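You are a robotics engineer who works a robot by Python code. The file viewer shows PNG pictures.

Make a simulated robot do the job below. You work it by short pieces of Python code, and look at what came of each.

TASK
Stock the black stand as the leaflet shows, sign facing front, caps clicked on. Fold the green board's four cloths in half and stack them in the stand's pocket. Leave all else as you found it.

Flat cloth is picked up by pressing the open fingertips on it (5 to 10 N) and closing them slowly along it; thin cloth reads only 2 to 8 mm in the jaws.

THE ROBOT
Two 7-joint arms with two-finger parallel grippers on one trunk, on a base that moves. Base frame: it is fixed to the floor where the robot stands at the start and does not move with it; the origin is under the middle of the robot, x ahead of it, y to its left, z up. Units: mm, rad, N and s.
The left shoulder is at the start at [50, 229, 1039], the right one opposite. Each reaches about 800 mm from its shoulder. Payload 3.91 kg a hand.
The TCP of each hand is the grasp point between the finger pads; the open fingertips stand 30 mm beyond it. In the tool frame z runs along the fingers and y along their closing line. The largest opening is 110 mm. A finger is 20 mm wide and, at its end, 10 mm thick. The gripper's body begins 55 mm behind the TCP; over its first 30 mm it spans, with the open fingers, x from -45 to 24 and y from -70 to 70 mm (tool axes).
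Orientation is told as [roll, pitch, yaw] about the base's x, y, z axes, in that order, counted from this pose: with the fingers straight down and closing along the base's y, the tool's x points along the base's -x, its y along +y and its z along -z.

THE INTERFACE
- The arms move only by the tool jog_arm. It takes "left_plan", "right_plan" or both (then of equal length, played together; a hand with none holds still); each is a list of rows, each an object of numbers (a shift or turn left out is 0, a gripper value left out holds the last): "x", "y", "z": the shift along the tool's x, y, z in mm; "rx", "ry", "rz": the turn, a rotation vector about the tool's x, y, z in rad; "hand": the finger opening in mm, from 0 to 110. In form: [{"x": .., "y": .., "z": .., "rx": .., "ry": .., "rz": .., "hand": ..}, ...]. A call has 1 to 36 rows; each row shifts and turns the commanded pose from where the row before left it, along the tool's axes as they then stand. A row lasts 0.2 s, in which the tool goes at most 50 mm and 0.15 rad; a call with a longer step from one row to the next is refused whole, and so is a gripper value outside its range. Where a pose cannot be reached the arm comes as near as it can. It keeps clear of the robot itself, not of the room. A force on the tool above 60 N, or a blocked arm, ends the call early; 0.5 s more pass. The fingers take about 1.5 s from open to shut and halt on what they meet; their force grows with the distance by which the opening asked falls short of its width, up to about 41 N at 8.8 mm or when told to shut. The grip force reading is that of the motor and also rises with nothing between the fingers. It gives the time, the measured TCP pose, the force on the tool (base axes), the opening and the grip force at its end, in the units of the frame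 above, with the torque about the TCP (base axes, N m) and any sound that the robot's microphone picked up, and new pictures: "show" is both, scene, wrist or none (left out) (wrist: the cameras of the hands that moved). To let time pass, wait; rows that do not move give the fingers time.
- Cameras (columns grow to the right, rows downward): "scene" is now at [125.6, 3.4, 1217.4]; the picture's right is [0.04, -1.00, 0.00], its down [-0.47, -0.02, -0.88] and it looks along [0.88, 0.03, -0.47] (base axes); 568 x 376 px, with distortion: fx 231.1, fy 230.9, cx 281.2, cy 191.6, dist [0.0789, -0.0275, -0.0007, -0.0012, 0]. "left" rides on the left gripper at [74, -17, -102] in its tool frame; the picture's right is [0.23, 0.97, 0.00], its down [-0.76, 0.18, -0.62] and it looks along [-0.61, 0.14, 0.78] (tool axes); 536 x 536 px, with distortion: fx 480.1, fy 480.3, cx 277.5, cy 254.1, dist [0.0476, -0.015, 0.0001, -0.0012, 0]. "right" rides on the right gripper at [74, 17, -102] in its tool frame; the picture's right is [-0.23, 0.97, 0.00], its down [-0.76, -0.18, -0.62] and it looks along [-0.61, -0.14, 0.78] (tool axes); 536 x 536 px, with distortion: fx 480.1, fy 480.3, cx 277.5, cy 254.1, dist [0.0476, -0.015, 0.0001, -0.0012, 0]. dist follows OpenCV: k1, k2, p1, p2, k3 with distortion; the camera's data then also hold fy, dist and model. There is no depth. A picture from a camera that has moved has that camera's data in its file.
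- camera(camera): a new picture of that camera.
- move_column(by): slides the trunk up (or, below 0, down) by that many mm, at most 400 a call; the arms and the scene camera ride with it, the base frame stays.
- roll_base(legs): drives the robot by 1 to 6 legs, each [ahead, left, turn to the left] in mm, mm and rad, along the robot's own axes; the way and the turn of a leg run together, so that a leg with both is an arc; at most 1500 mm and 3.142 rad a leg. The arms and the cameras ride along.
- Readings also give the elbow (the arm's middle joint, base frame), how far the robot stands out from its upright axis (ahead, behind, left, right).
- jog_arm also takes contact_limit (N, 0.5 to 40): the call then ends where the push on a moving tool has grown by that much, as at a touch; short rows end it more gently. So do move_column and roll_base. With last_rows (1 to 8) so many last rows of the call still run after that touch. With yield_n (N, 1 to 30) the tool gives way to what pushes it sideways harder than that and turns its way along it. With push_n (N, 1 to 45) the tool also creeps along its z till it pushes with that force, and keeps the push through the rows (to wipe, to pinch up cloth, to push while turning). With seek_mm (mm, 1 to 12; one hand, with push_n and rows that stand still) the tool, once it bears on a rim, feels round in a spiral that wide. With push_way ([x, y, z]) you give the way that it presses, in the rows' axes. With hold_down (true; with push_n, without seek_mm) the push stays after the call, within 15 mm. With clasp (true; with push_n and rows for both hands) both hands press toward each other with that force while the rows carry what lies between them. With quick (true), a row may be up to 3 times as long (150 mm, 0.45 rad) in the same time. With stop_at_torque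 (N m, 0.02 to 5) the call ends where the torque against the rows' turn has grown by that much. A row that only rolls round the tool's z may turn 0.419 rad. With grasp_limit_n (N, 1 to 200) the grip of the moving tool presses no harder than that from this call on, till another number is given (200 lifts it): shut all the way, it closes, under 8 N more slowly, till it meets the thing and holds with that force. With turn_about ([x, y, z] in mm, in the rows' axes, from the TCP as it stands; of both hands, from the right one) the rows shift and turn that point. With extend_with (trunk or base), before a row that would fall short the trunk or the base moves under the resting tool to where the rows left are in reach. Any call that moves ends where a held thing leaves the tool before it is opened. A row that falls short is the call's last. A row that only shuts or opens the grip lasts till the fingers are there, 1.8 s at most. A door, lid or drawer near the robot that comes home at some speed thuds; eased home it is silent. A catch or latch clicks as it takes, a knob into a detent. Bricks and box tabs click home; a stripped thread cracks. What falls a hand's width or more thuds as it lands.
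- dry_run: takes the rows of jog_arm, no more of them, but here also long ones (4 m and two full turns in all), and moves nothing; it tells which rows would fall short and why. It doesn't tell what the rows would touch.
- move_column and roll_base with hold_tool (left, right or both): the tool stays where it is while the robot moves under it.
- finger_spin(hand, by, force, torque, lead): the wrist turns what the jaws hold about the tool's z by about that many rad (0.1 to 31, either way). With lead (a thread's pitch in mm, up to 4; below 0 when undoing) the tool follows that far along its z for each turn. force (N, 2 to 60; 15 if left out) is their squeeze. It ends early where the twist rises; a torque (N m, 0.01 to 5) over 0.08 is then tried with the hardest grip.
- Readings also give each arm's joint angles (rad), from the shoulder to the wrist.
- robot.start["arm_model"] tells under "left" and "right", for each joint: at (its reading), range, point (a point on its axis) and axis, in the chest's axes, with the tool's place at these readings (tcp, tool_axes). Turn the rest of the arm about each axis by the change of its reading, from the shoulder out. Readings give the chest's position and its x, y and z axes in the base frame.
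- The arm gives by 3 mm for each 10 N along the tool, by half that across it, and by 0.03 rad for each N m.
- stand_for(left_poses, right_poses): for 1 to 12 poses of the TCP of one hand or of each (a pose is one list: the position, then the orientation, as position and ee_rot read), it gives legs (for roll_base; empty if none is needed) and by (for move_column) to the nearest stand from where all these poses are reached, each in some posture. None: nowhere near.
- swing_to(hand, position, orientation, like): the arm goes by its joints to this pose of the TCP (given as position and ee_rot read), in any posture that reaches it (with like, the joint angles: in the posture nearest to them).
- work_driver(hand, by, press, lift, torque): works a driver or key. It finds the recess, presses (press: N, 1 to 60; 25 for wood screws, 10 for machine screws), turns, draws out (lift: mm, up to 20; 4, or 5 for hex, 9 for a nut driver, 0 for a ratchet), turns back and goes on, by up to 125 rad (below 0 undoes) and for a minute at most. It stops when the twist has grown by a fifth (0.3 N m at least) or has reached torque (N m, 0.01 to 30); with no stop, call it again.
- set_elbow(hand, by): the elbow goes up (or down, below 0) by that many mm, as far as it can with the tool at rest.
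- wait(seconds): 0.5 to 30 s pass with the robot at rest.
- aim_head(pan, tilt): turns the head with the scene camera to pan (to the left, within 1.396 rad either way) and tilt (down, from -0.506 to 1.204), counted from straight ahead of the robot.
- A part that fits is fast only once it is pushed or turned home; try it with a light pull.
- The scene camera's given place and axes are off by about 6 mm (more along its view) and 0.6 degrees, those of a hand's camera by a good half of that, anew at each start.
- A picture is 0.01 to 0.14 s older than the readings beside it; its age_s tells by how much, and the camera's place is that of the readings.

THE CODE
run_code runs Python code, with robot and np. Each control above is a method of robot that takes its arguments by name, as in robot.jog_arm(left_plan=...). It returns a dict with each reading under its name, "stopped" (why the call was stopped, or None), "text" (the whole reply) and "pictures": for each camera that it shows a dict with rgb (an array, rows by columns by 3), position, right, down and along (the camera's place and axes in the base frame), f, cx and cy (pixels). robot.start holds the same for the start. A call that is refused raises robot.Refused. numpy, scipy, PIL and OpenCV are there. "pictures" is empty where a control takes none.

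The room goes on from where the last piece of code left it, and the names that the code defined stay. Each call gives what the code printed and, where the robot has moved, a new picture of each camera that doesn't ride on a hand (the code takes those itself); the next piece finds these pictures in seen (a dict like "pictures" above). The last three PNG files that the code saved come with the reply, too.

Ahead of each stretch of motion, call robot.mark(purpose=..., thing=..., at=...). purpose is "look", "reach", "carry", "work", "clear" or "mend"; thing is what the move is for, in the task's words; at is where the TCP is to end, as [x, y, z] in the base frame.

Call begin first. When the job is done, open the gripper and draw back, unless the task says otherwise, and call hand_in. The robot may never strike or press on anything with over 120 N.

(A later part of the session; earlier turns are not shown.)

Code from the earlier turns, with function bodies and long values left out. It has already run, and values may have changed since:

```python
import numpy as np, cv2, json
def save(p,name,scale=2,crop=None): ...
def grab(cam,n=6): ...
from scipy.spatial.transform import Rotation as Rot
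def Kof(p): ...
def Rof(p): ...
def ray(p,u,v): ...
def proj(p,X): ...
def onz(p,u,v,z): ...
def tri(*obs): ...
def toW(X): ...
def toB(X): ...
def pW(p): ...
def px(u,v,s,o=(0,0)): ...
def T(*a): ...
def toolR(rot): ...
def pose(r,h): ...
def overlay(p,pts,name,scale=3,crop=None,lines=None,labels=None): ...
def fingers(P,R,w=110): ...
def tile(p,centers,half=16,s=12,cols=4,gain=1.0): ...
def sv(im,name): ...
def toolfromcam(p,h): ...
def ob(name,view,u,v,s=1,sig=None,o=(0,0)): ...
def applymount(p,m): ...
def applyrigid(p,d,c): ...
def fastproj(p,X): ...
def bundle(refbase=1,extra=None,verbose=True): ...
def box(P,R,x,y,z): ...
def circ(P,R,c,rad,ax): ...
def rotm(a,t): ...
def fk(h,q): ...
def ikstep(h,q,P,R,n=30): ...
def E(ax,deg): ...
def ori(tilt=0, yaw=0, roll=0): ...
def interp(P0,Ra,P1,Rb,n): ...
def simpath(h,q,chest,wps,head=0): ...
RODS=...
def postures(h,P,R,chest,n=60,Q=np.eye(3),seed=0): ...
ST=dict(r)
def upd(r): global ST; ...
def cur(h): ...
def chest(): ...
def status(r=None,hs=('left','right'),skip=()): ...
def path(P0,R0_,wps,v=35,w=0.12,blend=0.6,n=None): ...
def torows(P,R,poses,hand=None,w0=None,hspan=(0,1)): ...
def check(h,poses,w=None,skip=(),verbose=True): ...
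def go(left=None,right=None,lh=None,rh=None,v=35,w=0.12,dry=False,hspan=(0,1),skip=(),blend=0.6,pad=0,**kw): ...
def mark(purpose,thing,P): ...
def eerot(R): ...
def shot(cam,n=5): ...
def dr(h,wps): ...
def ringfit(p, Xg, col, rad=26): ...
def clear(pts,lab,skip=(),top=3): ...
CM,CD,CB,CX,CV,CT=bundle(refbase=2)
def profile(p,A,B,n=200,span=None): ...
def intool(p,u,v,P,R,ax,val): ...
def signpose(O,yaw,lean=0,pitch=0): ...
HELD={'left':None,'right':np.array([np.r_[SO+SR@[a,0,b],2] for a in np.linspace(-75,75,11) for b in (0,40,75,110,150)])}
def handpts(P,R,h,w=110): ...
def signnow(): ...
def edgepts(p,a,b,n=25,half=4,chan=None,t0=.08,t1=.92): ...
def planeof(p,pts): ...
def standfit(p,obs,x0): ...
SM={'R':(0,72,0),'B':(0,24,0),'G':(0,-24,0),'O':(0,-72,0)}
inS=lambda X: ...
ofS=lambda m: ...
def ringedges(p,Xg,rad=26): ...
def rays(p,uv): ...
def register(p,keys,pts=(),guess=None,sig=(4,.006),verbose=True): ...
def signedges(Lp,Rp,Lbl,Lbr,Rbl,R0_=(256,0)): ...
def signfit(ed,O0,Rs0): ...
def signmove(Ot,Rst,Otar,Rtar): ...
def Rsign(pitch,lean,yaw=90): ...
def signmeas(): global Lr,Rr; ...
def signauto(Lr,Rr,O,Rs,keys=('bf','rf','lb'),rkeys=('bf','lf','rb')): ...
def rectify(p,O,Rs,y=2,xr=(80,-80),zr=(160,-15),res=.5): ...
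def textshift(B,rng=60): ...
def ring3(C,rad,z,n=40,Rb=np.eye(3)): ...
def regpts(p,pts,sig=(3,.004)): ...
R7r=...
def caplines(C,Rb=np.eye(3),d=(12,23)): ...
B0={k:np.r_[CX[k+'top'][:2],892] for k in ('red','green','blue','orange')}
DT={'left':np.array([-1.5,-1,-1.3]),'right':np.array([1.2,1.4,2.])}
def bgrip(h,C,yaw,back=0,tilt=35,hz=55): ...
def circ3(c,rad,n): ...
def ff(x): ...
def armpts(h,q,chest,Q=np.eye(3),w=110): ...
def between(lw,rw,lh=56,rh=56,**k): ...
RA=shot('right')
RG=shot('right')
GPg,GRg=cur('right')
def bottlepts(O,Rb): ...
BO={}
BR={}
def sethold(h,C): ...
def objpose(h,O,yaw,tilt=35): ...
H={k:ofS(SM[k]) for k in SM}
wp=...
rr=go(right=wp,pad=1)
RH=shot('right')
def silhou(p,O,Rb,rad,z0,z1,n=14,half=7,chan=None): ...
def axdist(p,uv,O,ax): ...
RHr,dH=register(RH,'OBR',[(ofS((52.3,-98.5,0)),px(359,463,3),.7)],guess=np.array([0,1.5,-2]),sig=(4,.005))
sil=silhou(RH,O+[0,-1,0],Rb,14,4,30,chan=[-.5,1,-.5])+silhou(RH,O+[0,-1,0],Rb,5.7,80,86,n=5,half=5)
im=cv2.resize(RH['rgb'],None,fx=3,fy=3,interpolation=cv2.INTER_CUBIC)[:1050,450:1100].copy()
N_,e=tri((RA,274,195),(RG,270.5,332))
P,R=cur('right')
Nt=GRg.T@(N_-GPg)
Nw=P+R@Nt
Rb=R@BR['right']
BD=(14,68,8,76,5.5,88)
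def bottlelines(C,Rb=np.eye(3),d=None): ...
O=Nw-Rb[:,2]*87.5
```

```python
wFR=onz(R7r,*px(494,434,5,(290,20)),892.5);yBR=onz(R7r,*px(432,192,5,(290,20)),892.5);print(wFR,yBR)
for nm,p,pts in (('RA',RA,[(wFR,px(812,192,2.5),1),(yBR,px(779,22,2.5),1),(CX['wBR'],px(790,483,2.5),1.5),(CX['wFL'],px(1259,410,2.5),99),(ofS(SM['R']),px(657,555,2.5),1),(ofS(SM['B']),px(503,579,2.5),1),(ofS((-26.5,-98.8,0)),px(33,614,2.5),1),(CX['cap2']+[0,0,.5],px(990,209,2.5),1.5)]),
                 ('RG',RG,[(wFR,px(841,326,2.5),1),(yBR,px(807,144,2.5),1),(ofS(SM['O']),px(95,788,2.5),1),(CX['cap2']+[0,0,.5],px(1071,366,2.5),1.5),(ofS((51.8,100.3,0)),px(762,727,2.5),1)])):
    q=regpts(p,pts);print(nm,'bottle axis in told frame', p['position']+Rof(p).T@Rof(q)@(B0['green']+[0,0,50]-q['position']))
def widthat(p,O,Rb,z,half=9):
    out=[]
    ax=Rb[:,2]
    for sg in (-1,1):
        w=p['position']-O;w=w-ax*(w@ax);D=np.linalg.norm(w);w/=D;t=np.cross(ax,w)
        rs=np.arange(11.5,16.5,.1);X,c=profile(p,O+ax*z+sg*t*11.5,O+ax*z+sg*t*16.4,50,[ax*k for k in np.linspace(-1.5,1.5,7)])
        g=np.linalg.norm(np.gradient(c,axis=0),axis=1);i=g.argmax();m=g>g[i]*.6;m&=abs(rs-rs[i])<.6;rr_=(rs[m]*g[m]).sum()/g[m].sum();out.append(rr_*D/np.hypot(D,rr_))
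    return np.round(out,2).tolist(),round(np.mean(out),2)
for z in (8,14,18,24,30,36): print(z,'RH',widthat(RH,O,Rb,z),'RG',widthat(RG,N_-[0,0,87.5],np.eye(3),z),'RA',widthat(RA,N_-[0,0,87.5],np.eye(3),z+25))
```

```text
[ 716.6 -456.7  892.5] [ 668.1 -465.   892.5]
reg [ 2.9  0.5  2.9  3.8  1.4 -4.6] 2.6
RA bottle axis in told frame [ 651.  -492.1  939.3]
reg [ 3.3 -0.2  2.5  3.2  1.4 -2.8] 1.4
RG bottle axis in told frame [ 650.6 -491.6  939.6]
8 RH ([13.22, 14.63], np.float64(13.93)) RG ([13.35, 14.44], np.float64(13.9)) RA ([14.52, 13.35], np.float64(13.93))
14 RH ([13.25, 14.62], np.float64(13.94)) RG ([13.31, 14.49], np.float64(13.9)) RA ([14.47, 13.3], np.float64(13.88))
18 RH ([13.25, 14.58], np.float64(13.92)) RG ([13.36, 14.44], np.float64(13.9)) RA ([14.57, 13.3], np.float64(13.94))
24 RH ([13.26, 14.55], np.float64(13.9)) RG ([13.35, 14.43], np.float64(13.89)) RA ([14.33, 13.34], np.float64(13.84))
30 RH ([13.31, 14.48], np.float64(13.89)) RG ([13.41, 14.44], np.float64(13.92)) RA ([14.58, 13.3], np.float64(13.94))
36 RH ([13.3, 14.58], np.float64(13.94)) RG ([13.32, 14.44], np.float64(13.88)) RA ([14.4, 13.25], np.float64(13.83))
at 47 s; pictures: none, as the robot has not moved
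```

```python
def totold(p,q,X): return p['position']+Rof(p).T@Rof(q)@(np.array(X,float)-q['position'])
def axisfit(p,O,Rb,zs=(8,12,16,20,24,28,32),rad=14.0,verbose=True):
    ax=Rb[:,2];O=np.array(O,float)
    for it in range(3):
        w=p['position']-O;w=w-ax*(w@ax);D=np.linalg.norm(w);w/=D;t=np.cross(ax,w)
        ws=np.array([widthat(p,O,Rb,z)[0] for z in zs]);lat=np.median((ws[:,1]-ws[:,0])/2);r_=np.median(ws.mean(1))
        O=O+t*lat-w*D*(rad/r_-1)
    if verbose: print('axisfit r',np.round(ws.mean(1),2).tolist(),'lat',np.round((ws[:,1]-ws[:,0])/2,2).tolist())
    return O
O2=axisfit(RH,O,Rb);print(O,O2,R.T@(O2-P))
O2=O2+[.4,0,0]
BO['right']=R.T@(O2-P);Ht=totold(RH,RHr,H['G']);print('hole told',Ht,'bottle tilt',np.round(Rb[:,2],3).tolist())
def upright(h,R):
    ax=R@BR[h][:,2];v=np.cross(ax,[0,0,1.]);return Rot.from_rotvec(v).as_matrix()@R
Ru=upright('right',R);at=lambda z:(Ht+[0,0,z]-Ru@BO['right'],Ru)
mark('carry','green bottle',at(-24)[0])
rr=go(right=[at(4)],v=8,pad=1);P,R=cur('right');print('err',P+R@BO['right']-Ht);F0=toW(ST['right_contact_force'])
rr=go(right=[at(-28)],v=4,contact_limit=5,pad=2);status(rr,('right',));P,R=cur('right');print('depth',P+R@BO['right']-Ht,toW(ST['right_contact_force'])-F0)
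RI=shot('right');save(RI,'r.png',2,(0,0,536,370))
```

```text
axisfit r [14.0, 14.02, 13.98, 14.0, 13.98, 13.96, 14.0] lat [0.04, 0.03, 0.03, 0.0, -0.01, -0.05, 0.0]
[ 814.3 -600.2  938. ] [ 814.8 -601.   938. ] [33.4 -0.7 55. ]
hole told [ 834.7 -597.7  922.1] bottle tilt [0.006, 0.007, 1.0]
err [0.1 0.4 3.9]
STOPPED: stopped in row 11 (right hand): the force on the tool changed by as much as was asked; the commanded pose now lies on the row's line, as far along as the tool got
["right joints allow a turn about the tool's z of: [2.094, -4.014]", "stopped in row 11 (right hand): the force on the tool changed by as much as was asked; the commanded pose now lies on the row's line, as far along as the tool got"]
right P [ 829.6 -597.8  963.9] z [0.578, 0.015, -0.816] y [-0.017, 1.0, 0.006] F [0.1 0.4 0.8] T [-0.01, 0.03, -0.01] open 26.9 gf 26.2
    q [1.74, 0.78, -1.56, 1.68, 1.23, -1.3, 0.93] elbow [ 520.1 -822.7 1079.9] [(-26, 'stand', 'held'), (4, 'board', 'held'), (11, 'sign', 'finger')]
t 50.7 chest [ 239.1 -389.1 1039.7]
depth [ -0.2  -0.3 -22.3] [-3.   2.5 -0.5]
at 51 s; pictures: scene, r.png
```

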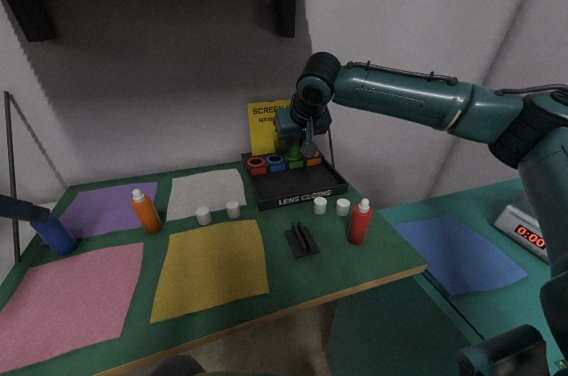

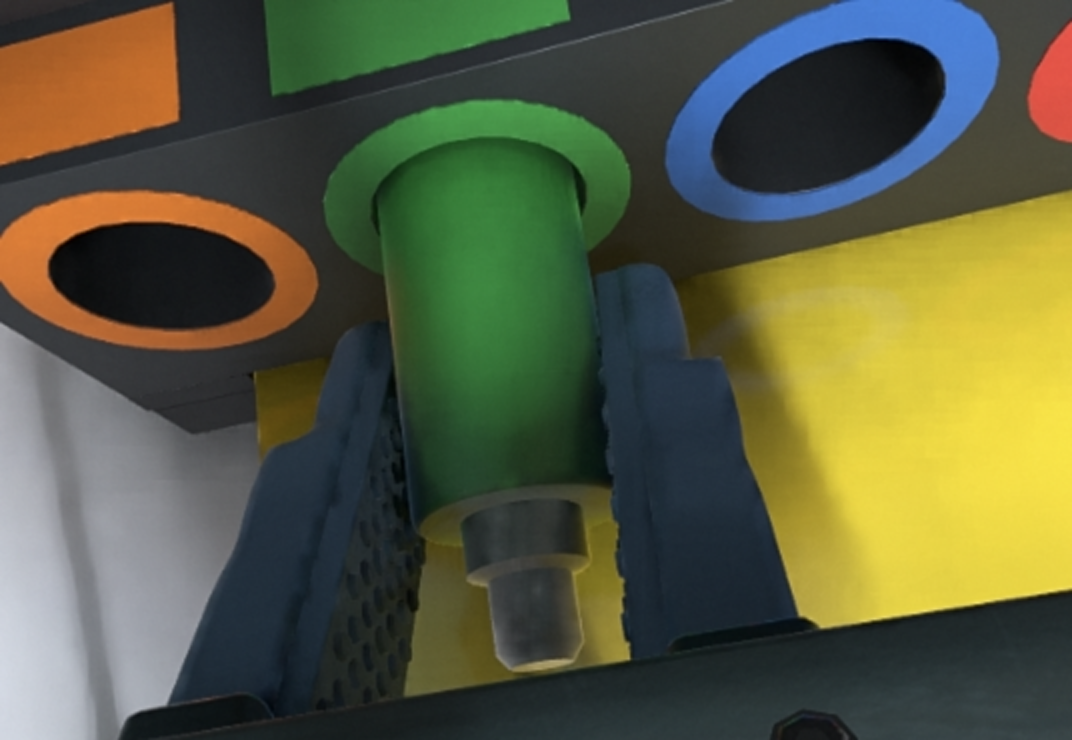

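```python
def placed(k,name):
    c=ofS(SM[k])-[0,0,24];RODS[name]=(c+[0,0,10],c+[0,0,58],14.5);RODS[name+'N']=(c+[0,0,60],c+[0,0,82],7)
HELD['right']=None;placed('G','green')
P,R=cur('right')
RWp=[(P-R[:,2]*58,R,20),(np.array([690,-440,1040.]),ori(35,18)),bgrip('right',B0['orange'],30,60,hz=53)+(25,)]
go(right=RWp,rh=38,dry=True);between(None,RWp+[bgrip('right',B0['orange'],30,hz=53)]);print(dr('right',RWp+[bgrip('right',B0['orange'],30,hz=53)]))
check('right',path(*cur('right'),RWp+[bgrip('right',B0['orange'],30,hz=53)]),w=50)
```

```text
check right 16 rows; ikerr 0.0 [(2, ('green', 'finger')), (10, ('greenN', 'finger')), (14, ('sign', 'finger')), (17, ('shelf', 'wrist')), (19, ('stand', 'finger'))] q [1.88, 0.21, -1.47, 1.87, 1.34, -1.4, 1.2] elbow [ 582.4 -661.7 1134.1]
every row is in reach
between arms (58, 17, 'finger', 'body')
every row is in reach
check right 18 rows; ikerr 0.0 [(8, ('green', 'finger')), (9, ('orange', 'finger')), (14, ('sign', 'finger')), (16, ('greenN', 'finger')), (17, ('orangeN', 'finger'))] q [1.79, 0.16, -1.56, 1.78, 1.23, -1.31, 1.18] elbow [ 591.8 -646.1 1106.2]
at 51 s; pictures: scene
```

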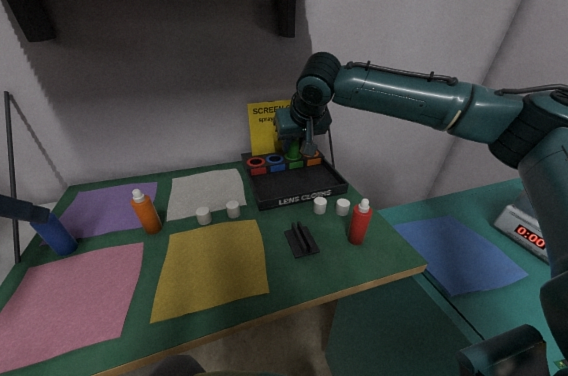

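```python
mark('clear','green bottle',RWp[0][0])
rr=upd(robot.jog_arm(right_plan=[{'hand':50}]))
mark('reach','orange bottle',RWp[-1][0])
rr=go(right=RWp);status(rr,('right',))
RA=shot('right');Oo=axisfit(RA,B0['orange']-DT['right']+[-1.5,0,1.5],np.eye(3),zs=(30,35,40,45,50,55,60));print(Oo,B0['orange'])
overlay(RA,None,'r.png',2.5,(0,0,536,370),lines=bottlelines(Oo))
```

```text
["right joints allow a turn about the tool's z of: [2.094, -4.189]"]
right P [ 660.  -308.  1004.4] z [0.497, 0.281, -0.821] y [-0.497, 0.868, -0.004] F [-1.2  0.7 -0.4] T [-0.06, -0.16, -0.09] open 49.9 gf 0.1
    q [1.87, 0.2, -1.47, 1.87, 1.34, -1.41, 1.2] elbow [ 583.7 -660.2 1134. ] [(29, 'orangeN', 'finger'), (32, 'orange', 'finger'), (70, 'cap1', 'finger')]
t 55.2 chest [ 239.1 -389.1 1040.4]
axisfit r [14.02, 14.01, 13.96, 14.0, 13.98, 13.96, 13.92] lat [0.01, 0.02, 0.0, 0.0, -0.01, -0.12, -0.12]
[ 696.1 -284.7  891.5] [ 698.1 -285.3  892. ]
at 55 s; pictures: scene, r.png
```

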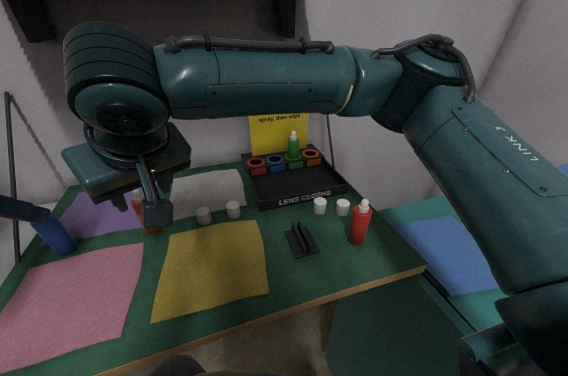

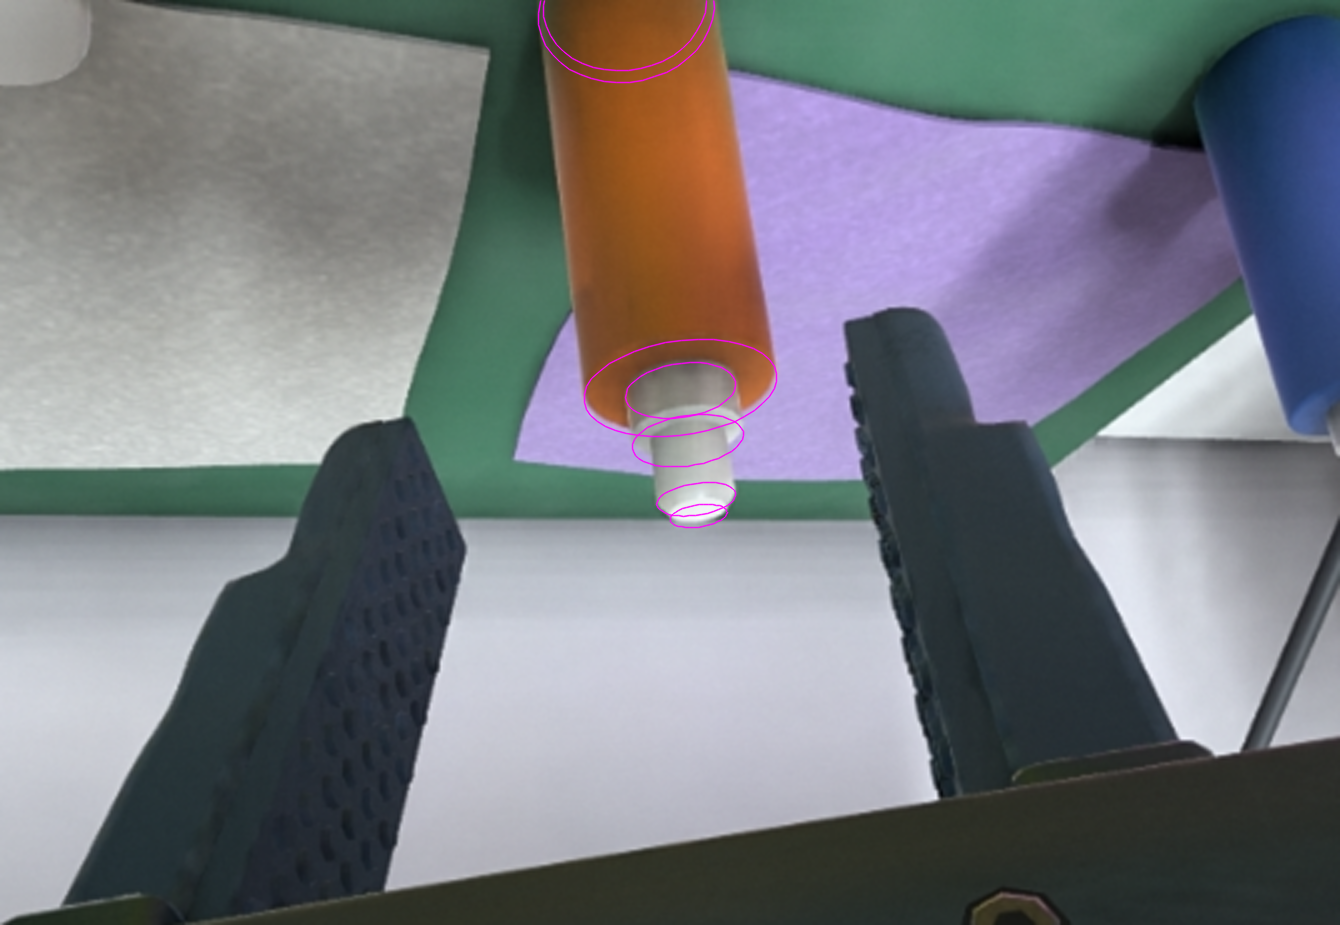

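```python
def bgripT(Ot,yaw,back=0,tilt=35,hz=52):
    R=ori(tilt,yaw);return np.array(Ot,float)+[0,0,hz]-R[:,2]*(14+back),R
Oo[2]=891.0
g=bgripT(Oo,30)
rr=go(right=[g],v=22);rr=upd(robot.jog_arm(right_plan=[{'hand':21}]));RODS.pop('orange');RODS.pop('orangeN');status(rr,('right',))
RG=shot('right');Oo2=axisfit(RG,Oo,np.eye(3));print(Oo2-Oo);sethold('right',Oo2+[.2,0,0]);print(BO['right'])
Ht=totold(RH,RHr,H['O'])
def objup(h,O,yaw,tilt=35):
    R=upright(h,ori(tilt,yaw));return np.array(O,float)-R@BO[h],R
wp=[objup('right',Oo2+[0,0,48],30)+(22,),objup('right',[735,-450,945],16),objup('right',[775,-625,942],4),objup('right',Ht+[-12,0,12],3)+(22,)]
go(right=wp,dry=True)
```

```text
["right joints allow a turn about the tool's z of: [2.443, -4.189]"]
right P [ 689.3 -288.8  954.1] z [0.495, 0.294, -0.817] y [-0.505, 0.863, 0.004] F [-1.4  1.2 -0.4] T [-0.09, -0.18, -0.1] open 26.9 gf 24.7
    q [1.77, 0.16, -1.55, 1.78, 1.22, -1.31, 1.18] elbow [ 593.3 -645.5 1102.1] [(33, 'board', 'finger'), (58, 'cap1', 'finger'), (67, 'redN', 'upper')]
t 57.4 chest [ 239.1 -389.1 1040.4]
axisfit r [14.06, 14.1, 13.98, 13.94, 13.96, 13.98, 13.98] lat [-0.19, -0.16, -0.02, 0.05, 0.05, 0.02, 0.01]
[-0.2 -0.4  0. ]
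[30.  -0.4 56. ]
check right 17 rows; ikerr 0.0 [(7, ('board', 'held')), (12, ('stand', 'held')), (14, ('greenN', 'finger')), (15, ('green', 'finger')), (23, ('rodR', 'finger'))] q [1.79, 0.91, -1.51, 1.7, 1.32, -1.33, 0.77] elbow [ 490.4 -850.5 1086.2]
every row is in reach
at 57 s; pictures: scene
```

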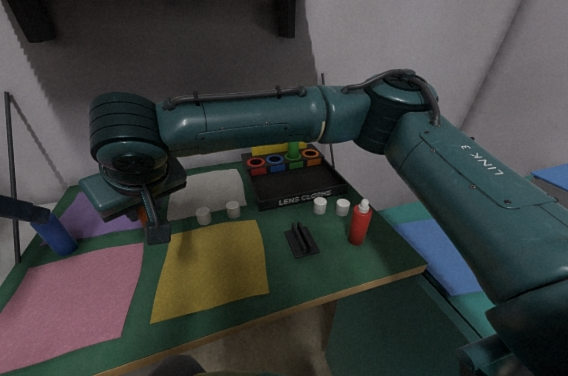

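```python
LA=shot('left');Ob=axisfit(LA,B0['blue']-DT['left']+[0,0,-2.5],np.eye(3),zs=(30,35,40,45,50,55,60));print(Ob,B0['blue'])
Nn=np.array(px(646,480,2.5));o,d=ray(LA,*Nn);t=((Ob[:2]-o[:2])@d[:2])/(d[:2]@d[:2]);print('top z',(o+d*t));Ob[2]=(o+d*t)[2]-87.3
gl=bgripT(Ob,-12);between([gl],wp,lh=56,rh=27)
mark('carry','orange bottle',wp[-1][0])
rr=go(right=wp,left=[gl],pad=1);status(rr)
RH2=shot('right');P,R=cur('right');O=P+R@BO['right'];Rb=R@BR['right'];O2=axisfit(RH2,O,Rb);print('in hand shift',O2-O)
qq=applyrigid(RH2,dH,RH2['position'])
overlay(qq,None,'r.png',3,(0,0,536,250),lines=[ring3(H[k],r_,0) for k in H for r_ in (15,21.5)]+[np.array([ofS(m) for m in ((-26.5,100,0),(-26.5,-98.7,0),(52.3,-98.5,0),(52,100,0))])])
```

```text
axisfit r [14.02, 14.1, 13.9, 13.88, 13.92, 14.02, 14.0] lat [-0.21, -0.24, 0.05, 0.12, 0.07, -0.01, 0.0]
[ 695.2 -159.3  890.8] [ 692.6 -160.   892. ]
top z [ 695.2 -158.8  979.3]
between arms (52, 1, 'body', 'body')
["left joints allow a turn about the tool's z of: [3.84, -2.094]", "right joints allow a turn about the tool's z of: [2.269, -3.665]"]
left P [ 687.7 -157.3  955.4] z [0.561, -0.123, -0.818] y [0.212, 0.977, -0.002] F [1.2 0.8 1. ] T [-0.08, 0.22, -0.09] open 56.4 gf 0.1
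    q [1.71, 1.17, -1.46, 2.24, 1.3, -1.32, 0.89] elbow [ 424.8  119.  1061.9] [(12, 'blue', 'finger'), (20, 'blueN', 'finger'), (25, 'rodL', 'finger')]
right P [ 815.  -647.   997.7] z [0.574, 0.032, -0.818] y [-0.049, 0.999, 0.005] F [ 0.1  0.3 -0.4] T [-0.03, 0.01, -0.01] open 26.9 gf 25.0
    q [1.81, 0.92, -1.53, 1.7, 1.33, -1.32, 0.77] elbow [ 489.3 -851.  1087.9] [(12, 'stand', 'held'), (15, 'green', 'finger'), (16, 'greenN', 'finger')]
t 61.2 chest [ 239.2 -389.1 1039.9]
axisfit r [13.98, 13.98, 14.0, 14.0, 14.02, 13.98, 14.0] lat [-0.03, -0.02, 0.0, 0.04, -0.01, 0.02, 0.0]
in hand shift [-1.1  0.2  0. ]
at 61 s; pictures: scene, r.png
```

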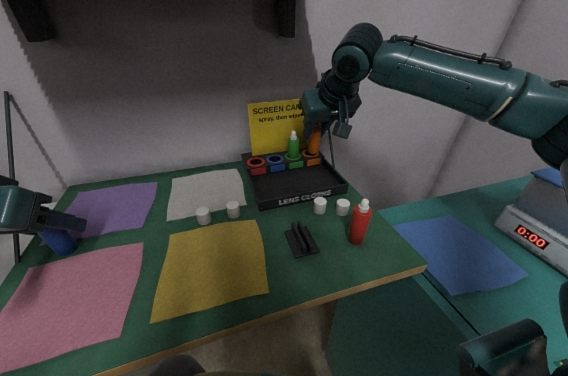

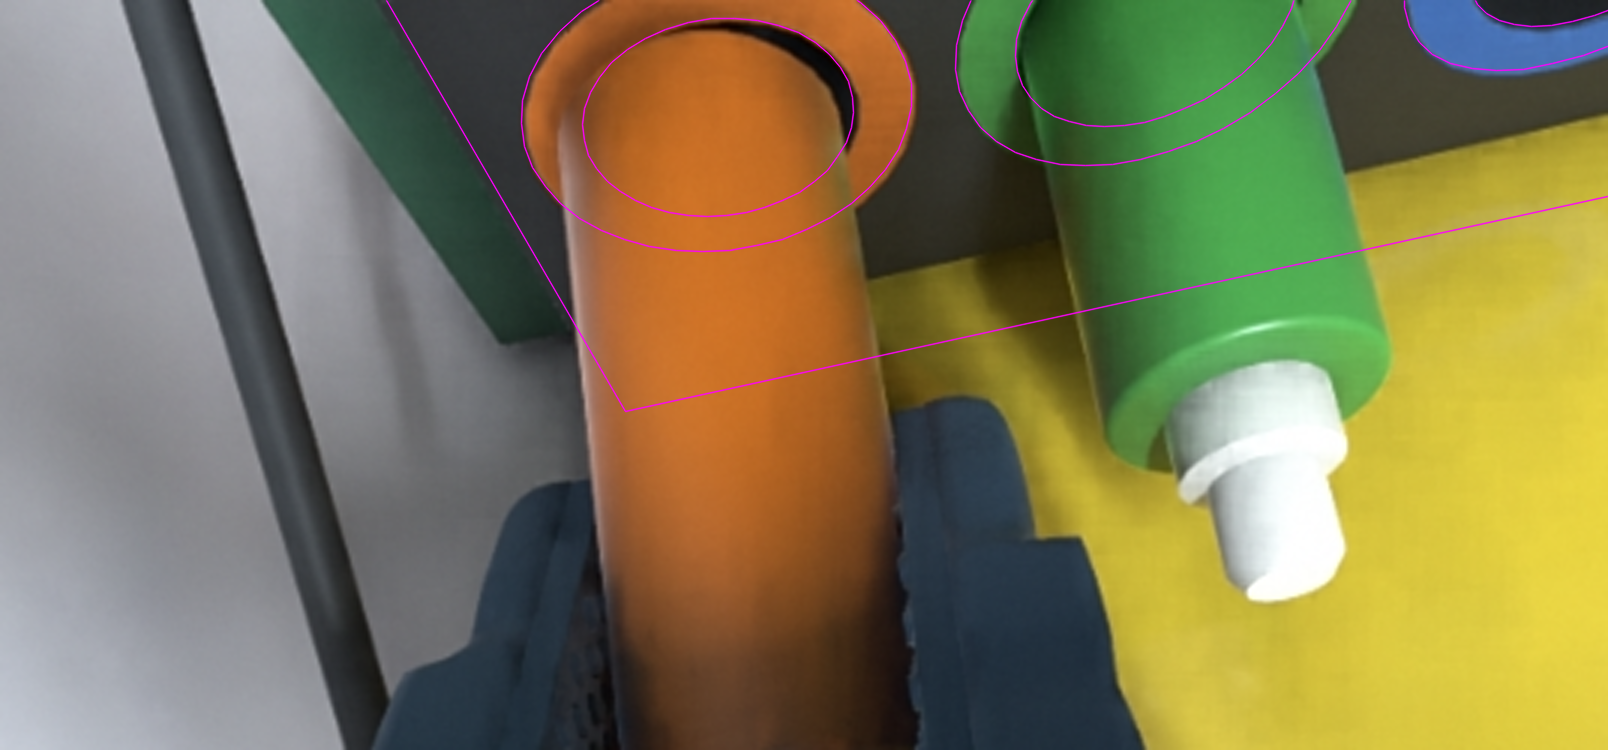

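```python
def insert(h,Ht,name):
    P,R=cur(h);Ru=upright(h,R);at=lambda z:(Ht+[0,0,z]-Ru@BO[h],Ru)
    mark('carry',name,at(-23)[0])
    go(**{h:[at(4)]},v=8,pad=1);P,R=cur(h);e=P+R@BO[h]-Ht;print('err',e)
    rr=go(**{h:[at(-28)]},v=4,contact_limit=5,pad=2);status(rr,(h,));P,R=cur(h);d=P+R@BO[h]-Ht;print('depth',d);return d
BO['right']=R.T@(O+.6*(O2-O)+[.3,0,0]-P)
d=insert('right',totold(RH2,qq,H['O'])+[0,.3,0],'orange bottle')
RI=shot('right');save(RI,'r.png',2,(0,0,536,370))
```

```text
err [-0.4  0.9  4.5]
STOPPED: stopped in row 11 (right hand): the force on the tool changed by as much as was asked; the commanded pose now lies on the row's line, as far along as the tool got
["right joints allow a turn about the tool's z of: [2.269, -3.84]", "stopped in row 11 (right hand): the force on the tool changed by as much as was asked; the commanded pose now lies on the row's line, as far along as the tool got"]
right P [ 827.7 -646.   962.6] z [0.581, 0.033, -0.813] y [-0.049, 0.999, 0.005] F [0.3 0.5 0. ] T [-0.01, -0.01, -0.02] open 26.9 gf 24.7
    q [1.73, 0.91, -1.54, 1.69, 1.26, -1.25, 0.78] elbow [ 494.3 -849.3 1073.1] [(-23, 'stand', 'held'), (6, 'green', 'finger'), (7, 'board', 'held')]
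t 65.0 chest [ 239.1 -389.  1039.8]
depth [  0.1  -0.1 -22.5]
at 65 s; pictures: scene, r.png
```

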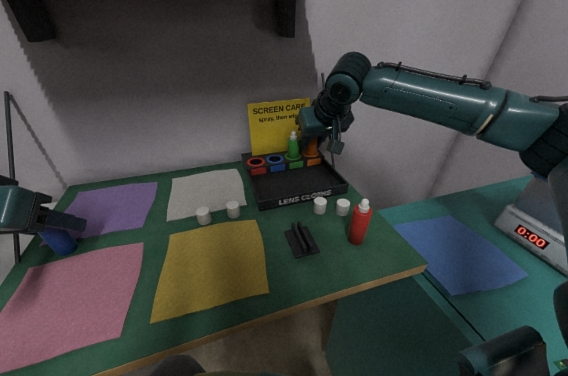

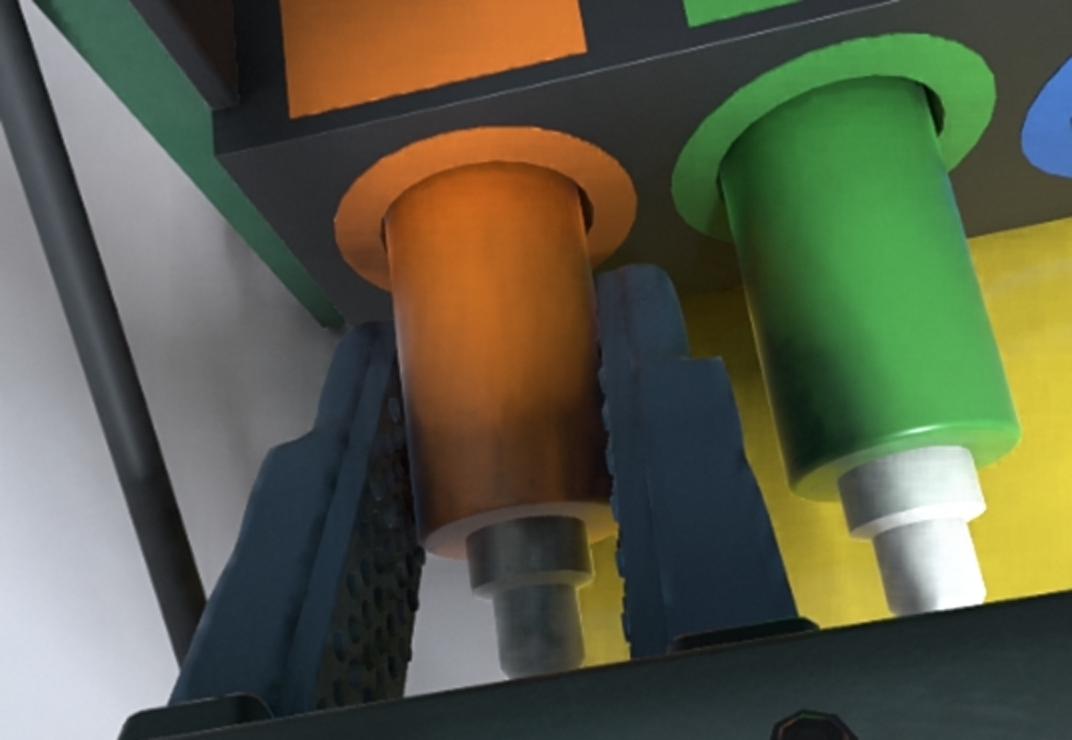

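```python
mark('reach','blue bottle',cur('left')[0])
rr=upd(robot.jog_arm(right_plan=[{'hand':34}],left_plan=[{'hand':21}]));HELD['right']=None;placed('O','orange');RODS.pop('blue');RODS.pop('blueN');status(rr)
LG=shot('left');Ob2=axisfit(LG,Ob,np.eye(3));print(Ob2-Ob);sethold('left',Ob2);print(BO['left'])
P,R=cur('right')
RWp=[(P-R[:,2]*60,R,18),(np.array([755,-725,1055.]),ori(35,40))]
LWp=[objup('left',Ob2+[0,0,48],-12)+(22,),objup('left',[690,-330,950],-14),objup('left',[770,-510,944],-12),objup('left',H['B']-DT['left']+[-18,2,15],-8)+(22,)]
go(left=LWp,right=RWp,dry=True);between(LWp,RWp,27,34)
overlay(LG,None,'l.png',2.5,(0,0,536,370),lines=bottlelines(Ob2))
```

```text
["left joints allow a turn about the tool's z of: [3.84, -2.094]", "right joints allow a turn about the tool's z of: [2.269, -3.84]"]
left P [ 687.5 -157.4  955.8] z [0.561, -0.124, -0.818] y [0.212, 0.977, -0.003] F [1.3 0.8 0.9] T [-0.11, 0.22, -0.1] open 26.9 gf 24.4
    q [1.71, 1.17, -1.46, 2.24, 1.3, -1.32, 0.89] elbow [ 424.8  119.  1061.9] [(35, 'board', 'finger'), (39, 'rodL', 'finger'), (45, 'fan', 'body')]
right P [ 827.7 -646.1  962.6] z [0.581, 0.033, -0.813] y [-0.049, 0.999, 0.005] F [ 0.4  0.4 -0.1] T [-0.04, 0.04, -0.03] open 33.8 gf 0.2
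    q [1.73, 0.91, -1.54, 1.69, 1.26, -1.25, 0.78] elbow [ 494.3 -849.3 1073.1] [(0, 'orange', 'finger'), (3, 'green', 'finger'), (8, 'orangeN', 'finger')]
t 66.2 chest [ 239.2 -389.1 1039.9]
axisfit r [14.28, 14.29, 14.01, 13.8, 13.98, 14.0, 14.02] lat [0.02, 0.02, 0.05, 0.08, -0.03, -0.17, -0.09]
[0.1 2.  0. ]
[30.4  2.  56.6]
check left 18 rows; ikerr 0.0 [(8, ('board', 'held')), (8, ('fan', 'upper')), (16, ('stand', 'held')), (19, ('greenN', 'finger')), (22, ('green', 'finger'))] q [1.82, -0.29, -1.53, 0.87, 1.25, -1.39, 1.05] elbow [ 570.7 -266.9 1113.8]
check right 18 rows; ikerr 0.0 [(0, ('orange', 'finger')), (4, ('green', 'finger')), (8, ('orangeN', 'finger')), (10, ('greenN', 'finger')), (22, ('shelf', 'wrist'))] q [1.83, 1.18, -1.36, 1.6, 1.83, -1.42, -0.22] elbow [ 421.1 -896.7 1078.8]
every row is in reach
between arms (90, 17, 'body', 'finger')
at 66 s; pictures: scene, l.png
```

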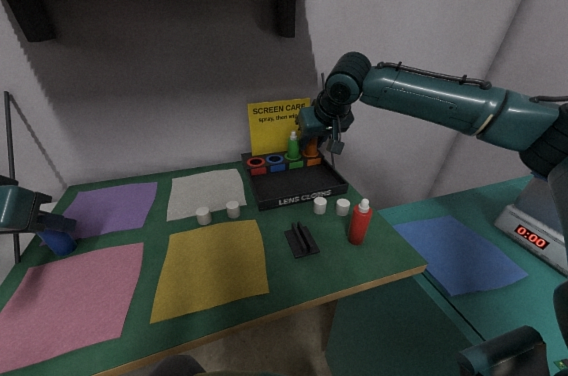

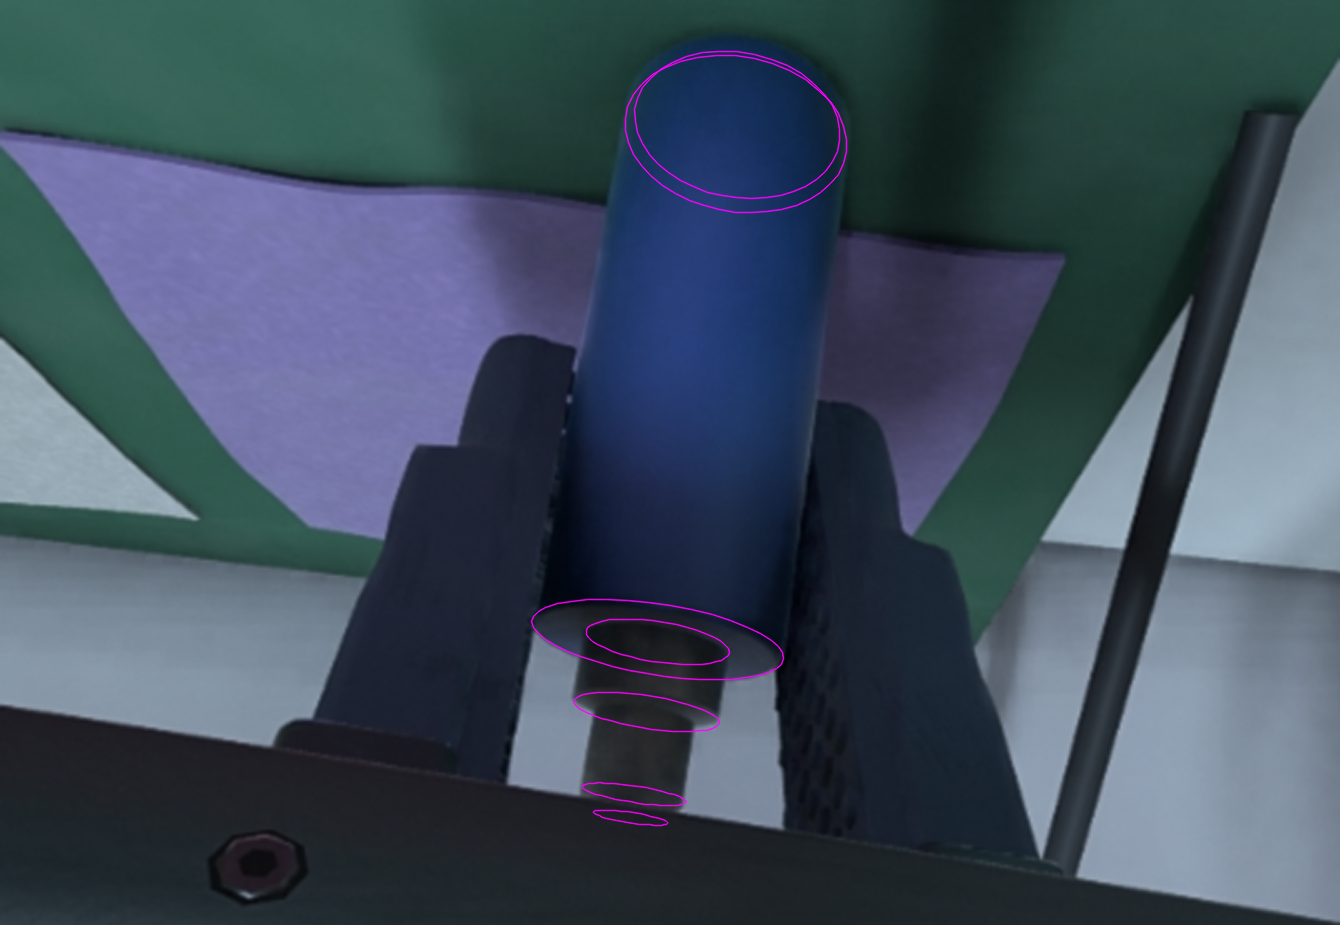

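```python
YOFF={'left':2.0,'right':-.5}
def elbowsim(h,by):
    c,Q=chest();q=np.array(ST[h+'_joint angles']);P,R,J,ax=fk(h,q);z0=J[3][2]
    for _ in range(200):
        p,_,J,axs=fk(h,q)
        if (J[3][2]-z0-by)*np.sign(by)>=0:break
        Jm=np.vstack([np.cross(axs,p-J).T/300,axs.T]);n=np.linalg.svd(Jm)[2][-1]
        if (fk(h,q+n*.01)[2][3][2]-J[3][2])*by<0:n=-n
        q=ikstep(h,q+n*.02,P,R)[0]
    return q
keep=ST['left_joint angles']
for by in (0,40,70):
    if by: ST['left_joint angles']=keep;ST['left_joint angles']=elbowsim('left',by).tolist()
    for zz in (950,1010,1050):
        L=[objup('left',Ob2+[-5,-5,50],-12)+(22,),objup('left',[660,-300,zz],-14),objup('left',[680,-420,zz],-14),objup('left',[770,-510,946],-12),objup('left',H['B']-DT['left']+[-18,2,15],-8)+(22,)]
        print(by,zz,end=' ');o=check('left',path(*cur('left'),L),skip=('board','stand','green','greenN','sign'))
ST['left_joint angles']=keep;print(ST['stands out'])
```

```text
0 950 check left 18 rows; ikerr 0.0 [(12, ('fan', 'upper')), (22, ('shelf', 'wrist')), (32, ('cap2', 'held')), (34, ('cap1', 'held')), (39, ('fan', 'body'))] q [1.83, -0.29, -1.54, 0.87, 1.26, -1.38, 1.05] elbow [ 570.4 -266.8 1115.1]
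0 1010 check left 19 rows; ikerr 0.0 [(22, ('shelf', 'wrist')), (26, ('fan', 'upper')), (39, ('fan', 'body')), (42, ('rodL', 'held')), (50, ('leaflet', 'wrist'))] q [1.85, -0.29, -1.56, 0.87, 1.29, -1.37, 1.06] elbow [ 569.4 -266.7 1118.9]
0 1050 check left 20 rows; ikerr 0.0 [(22, ('shelf', 'wrist')), (37, ('fan', 'upper')), (38, ('shelf', 'flange')), (39, ('fan', 'body')), (42, ('rodL', 'held'))] q [1.85, -0.29, -1.58, 0.87, 1.31, -1.36, 1.06] elbow [ 568.8 -266.7 1121. ]
40 950 check left 18 rows; ikerr 0.0 [(22, ('shelf', 'wrist')), (32, ('cap2', 'held')), (34, ('cap1', 'held')), (39, ('fan', 'body')), (42, ('rodL', 'held'))] q [1.95, -0.3, -1.76, 0.87, 1.51, -1.26, 1.08] elbow [ 560.1 -269.1 1144. ]
40 1010 check left 19 rows; ikerr 0.0 [(22, ('shelf', 'wrist')), (39, ('fan', 'body')), (42, ('rodL', 'held')), (50, ('leaflet', 'wrist')), (58, ('shelf', 'flange'))] q [1.97, -0.3, -1.79, 0.87, 1.55, -1.25, 1.08] elbow [ 558.2 -270.  1148.1]
40 1050 check left 20 rows; ikerr 0.0 [(22, ('shelf', 'wrist')), (38, ('shelf', 'flange')), (39, ('fan', 'body')), (42, ('rodL', 'held')), (44, ('shelf', 'body'))] q [1.98, -0.3, -1.81, 0.87, 1.57, -1.23, 1.08] elbow [ 557.  -270.5 1150.5]
70 950 check left 18 rows; ikerr 0.0 [(22, ('shelf', 'wrist')), (32, ('cap2', 'held')), (34, ('cap1', 'held')), (39, ('fan', 'body')), (42, ('rodL', 'held'))] q [2.02, -0.32, -1.89, 0.87, 1.67, -1.19, 1.07] elbow [ 551.3 -273.7 1160.4]
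70 1010 check left 19 rows; ikerr 0.0 [(22, ('shelf', 'wrist')), (39, ('fan', 'body')), (42, ('rodL', 'held')), (50, ('leaflet', 'wrist')), (58, ('shelf', 'flange'))] q [2.04, -0.32, -1.93, 0.87, 1.71, -1.17, 1.07] elbow [ 548.5 -275.4 1164.7]
70 1050 check left 20 rows; ikerr 0.0 [(22, ('shelf', 'wrist')), (38, ('shelf', 'flange')), (39, ('fan', 'body')), (42, ('rodL', 'held')), (44, ('shelf', 'body'))] q [2.06, -0.33, -1.95, 0.87, 1.74, -1.16, 1.07] elbow [ 546.8 -276.6 1167.3]
[620.0, 300.0, 570.0, 520.0]
at 66 s; pictures: none, as the robot has not moved
```

```python
LWp=[objup('left',Ob2+[-3,-3,50],-12)+(22,),objup('left',[675,-310,958],-14),objup('left',[770,-510,946],-12),objup('left',H['B']-DT['left']+[-18,2,15],-8)+(22,)]
mark('carry','blue bottle',LWp[-1][0])
rr=upd(robot.set_elbow(hand='left',by=40));status(rr,('left',))
o=check('left',path(*cur('left'),LWp),skip=('board',));assert o[0][0]>8
rr=go(left=LWp,right=RWp,pad=1);status(rr)
LH=shot('left');RO=shot('right');P,R=cur('left');O=P+R@BO['left'];Rb=R@BR['left'];O2=axisfit(LH,O,Rb);print('in hand shift',O2-O)
overlay(LH,None,'l.png',3,(0,0,536,370),lines=bottlelines(O2,Rb)+[ring3(H[k]-DT['left'],r_,0) for k in H for r_ in (15,21.5)]);save(RO,'r.png',2.5,(0,0,536,370))
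```

```text
left P [ 687.5 -157.7  955.9] z [0.561, -0.125, -0.818] y [0.212, 0.977, -0.004] F [1.1 1.2 1.2] T [-0.04, 0.22, -0.08] open 26.9 gf 24.0
    q [2.03, 1.16, -1.82, 2.24, 1.34, -1.2, 0.93] elbow [ 415.9  117.2 1098. ] [(0, 'board', 'held'), (39, 'rodL', 'finger'), (45, 'fan', 'body')]
t 67.2 chest [ 239.2 -389.2 1040.4]
check left 18 rows; ikerr 0.0 [(16, ('stand', 'held')), (19, ('greenN', 'finger')), (22, ('green', 'finger')), (22, ('shelf', 'wrist')), (36, ('cap1', 'held'))] q [1.94, -0.3, -1.73, 0.87, 1.48, -1.28, 1.08] elbow [ 561.7 -268.4 1141.1]
["left joints allow a turn about the tool's z of: [4.014, -1.92]", "right joints allow a turn about the tool's z of: [3.142, -2.793]"]
left P [ 810.7 -549.6 1001.5] z [0.568, -0.079, -0.819] y [0.139, 0.99, 0.002] F [1.2 1.1 0.4] T [-0.11, 0.21, -0.1] open 26.9 gf 24.2
    q [1.94, -0.3, -1.74, 0.87, 1.48, -1.28, 1.07] elbow [ 560.9 -269.7 1141. ] [(15, 'stand', 'held'), (18, 'greenN', 'finger'), (21, 'green', 'finger')]
right P [ 755.6 -725.2 1055.1] z [0.436, 0.37, -0.82] y [-0.644, 0.765, 0.003] F [-1.3  1.1 -0.8] T [-0.1, -0.19, -0.12] open 33.8 gf 0.0
    q [1.81, 1.18, -1.33, 1.59, 1.82, -1.44, -0.22] elbow [ 422.8 -895.9 1076.1] [(49, 'device', 'upper'), (79, 'rodR', 'finger'), (98, 'orangeN', 'finger')]
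t 71.1 chest [ 239.6 -389.  1039.5]
axisfit r [14.01, 14.0, 13.98, 13.99, 14.03, 13.97, 14.02] lat [-0.05, -0.04, 0.01, -0.02, 0.02, 0.04, 0.04]
in hand shift [-2.4  0.2  0. ]
at 71 s; pictures: scene, l.png, r.png
```

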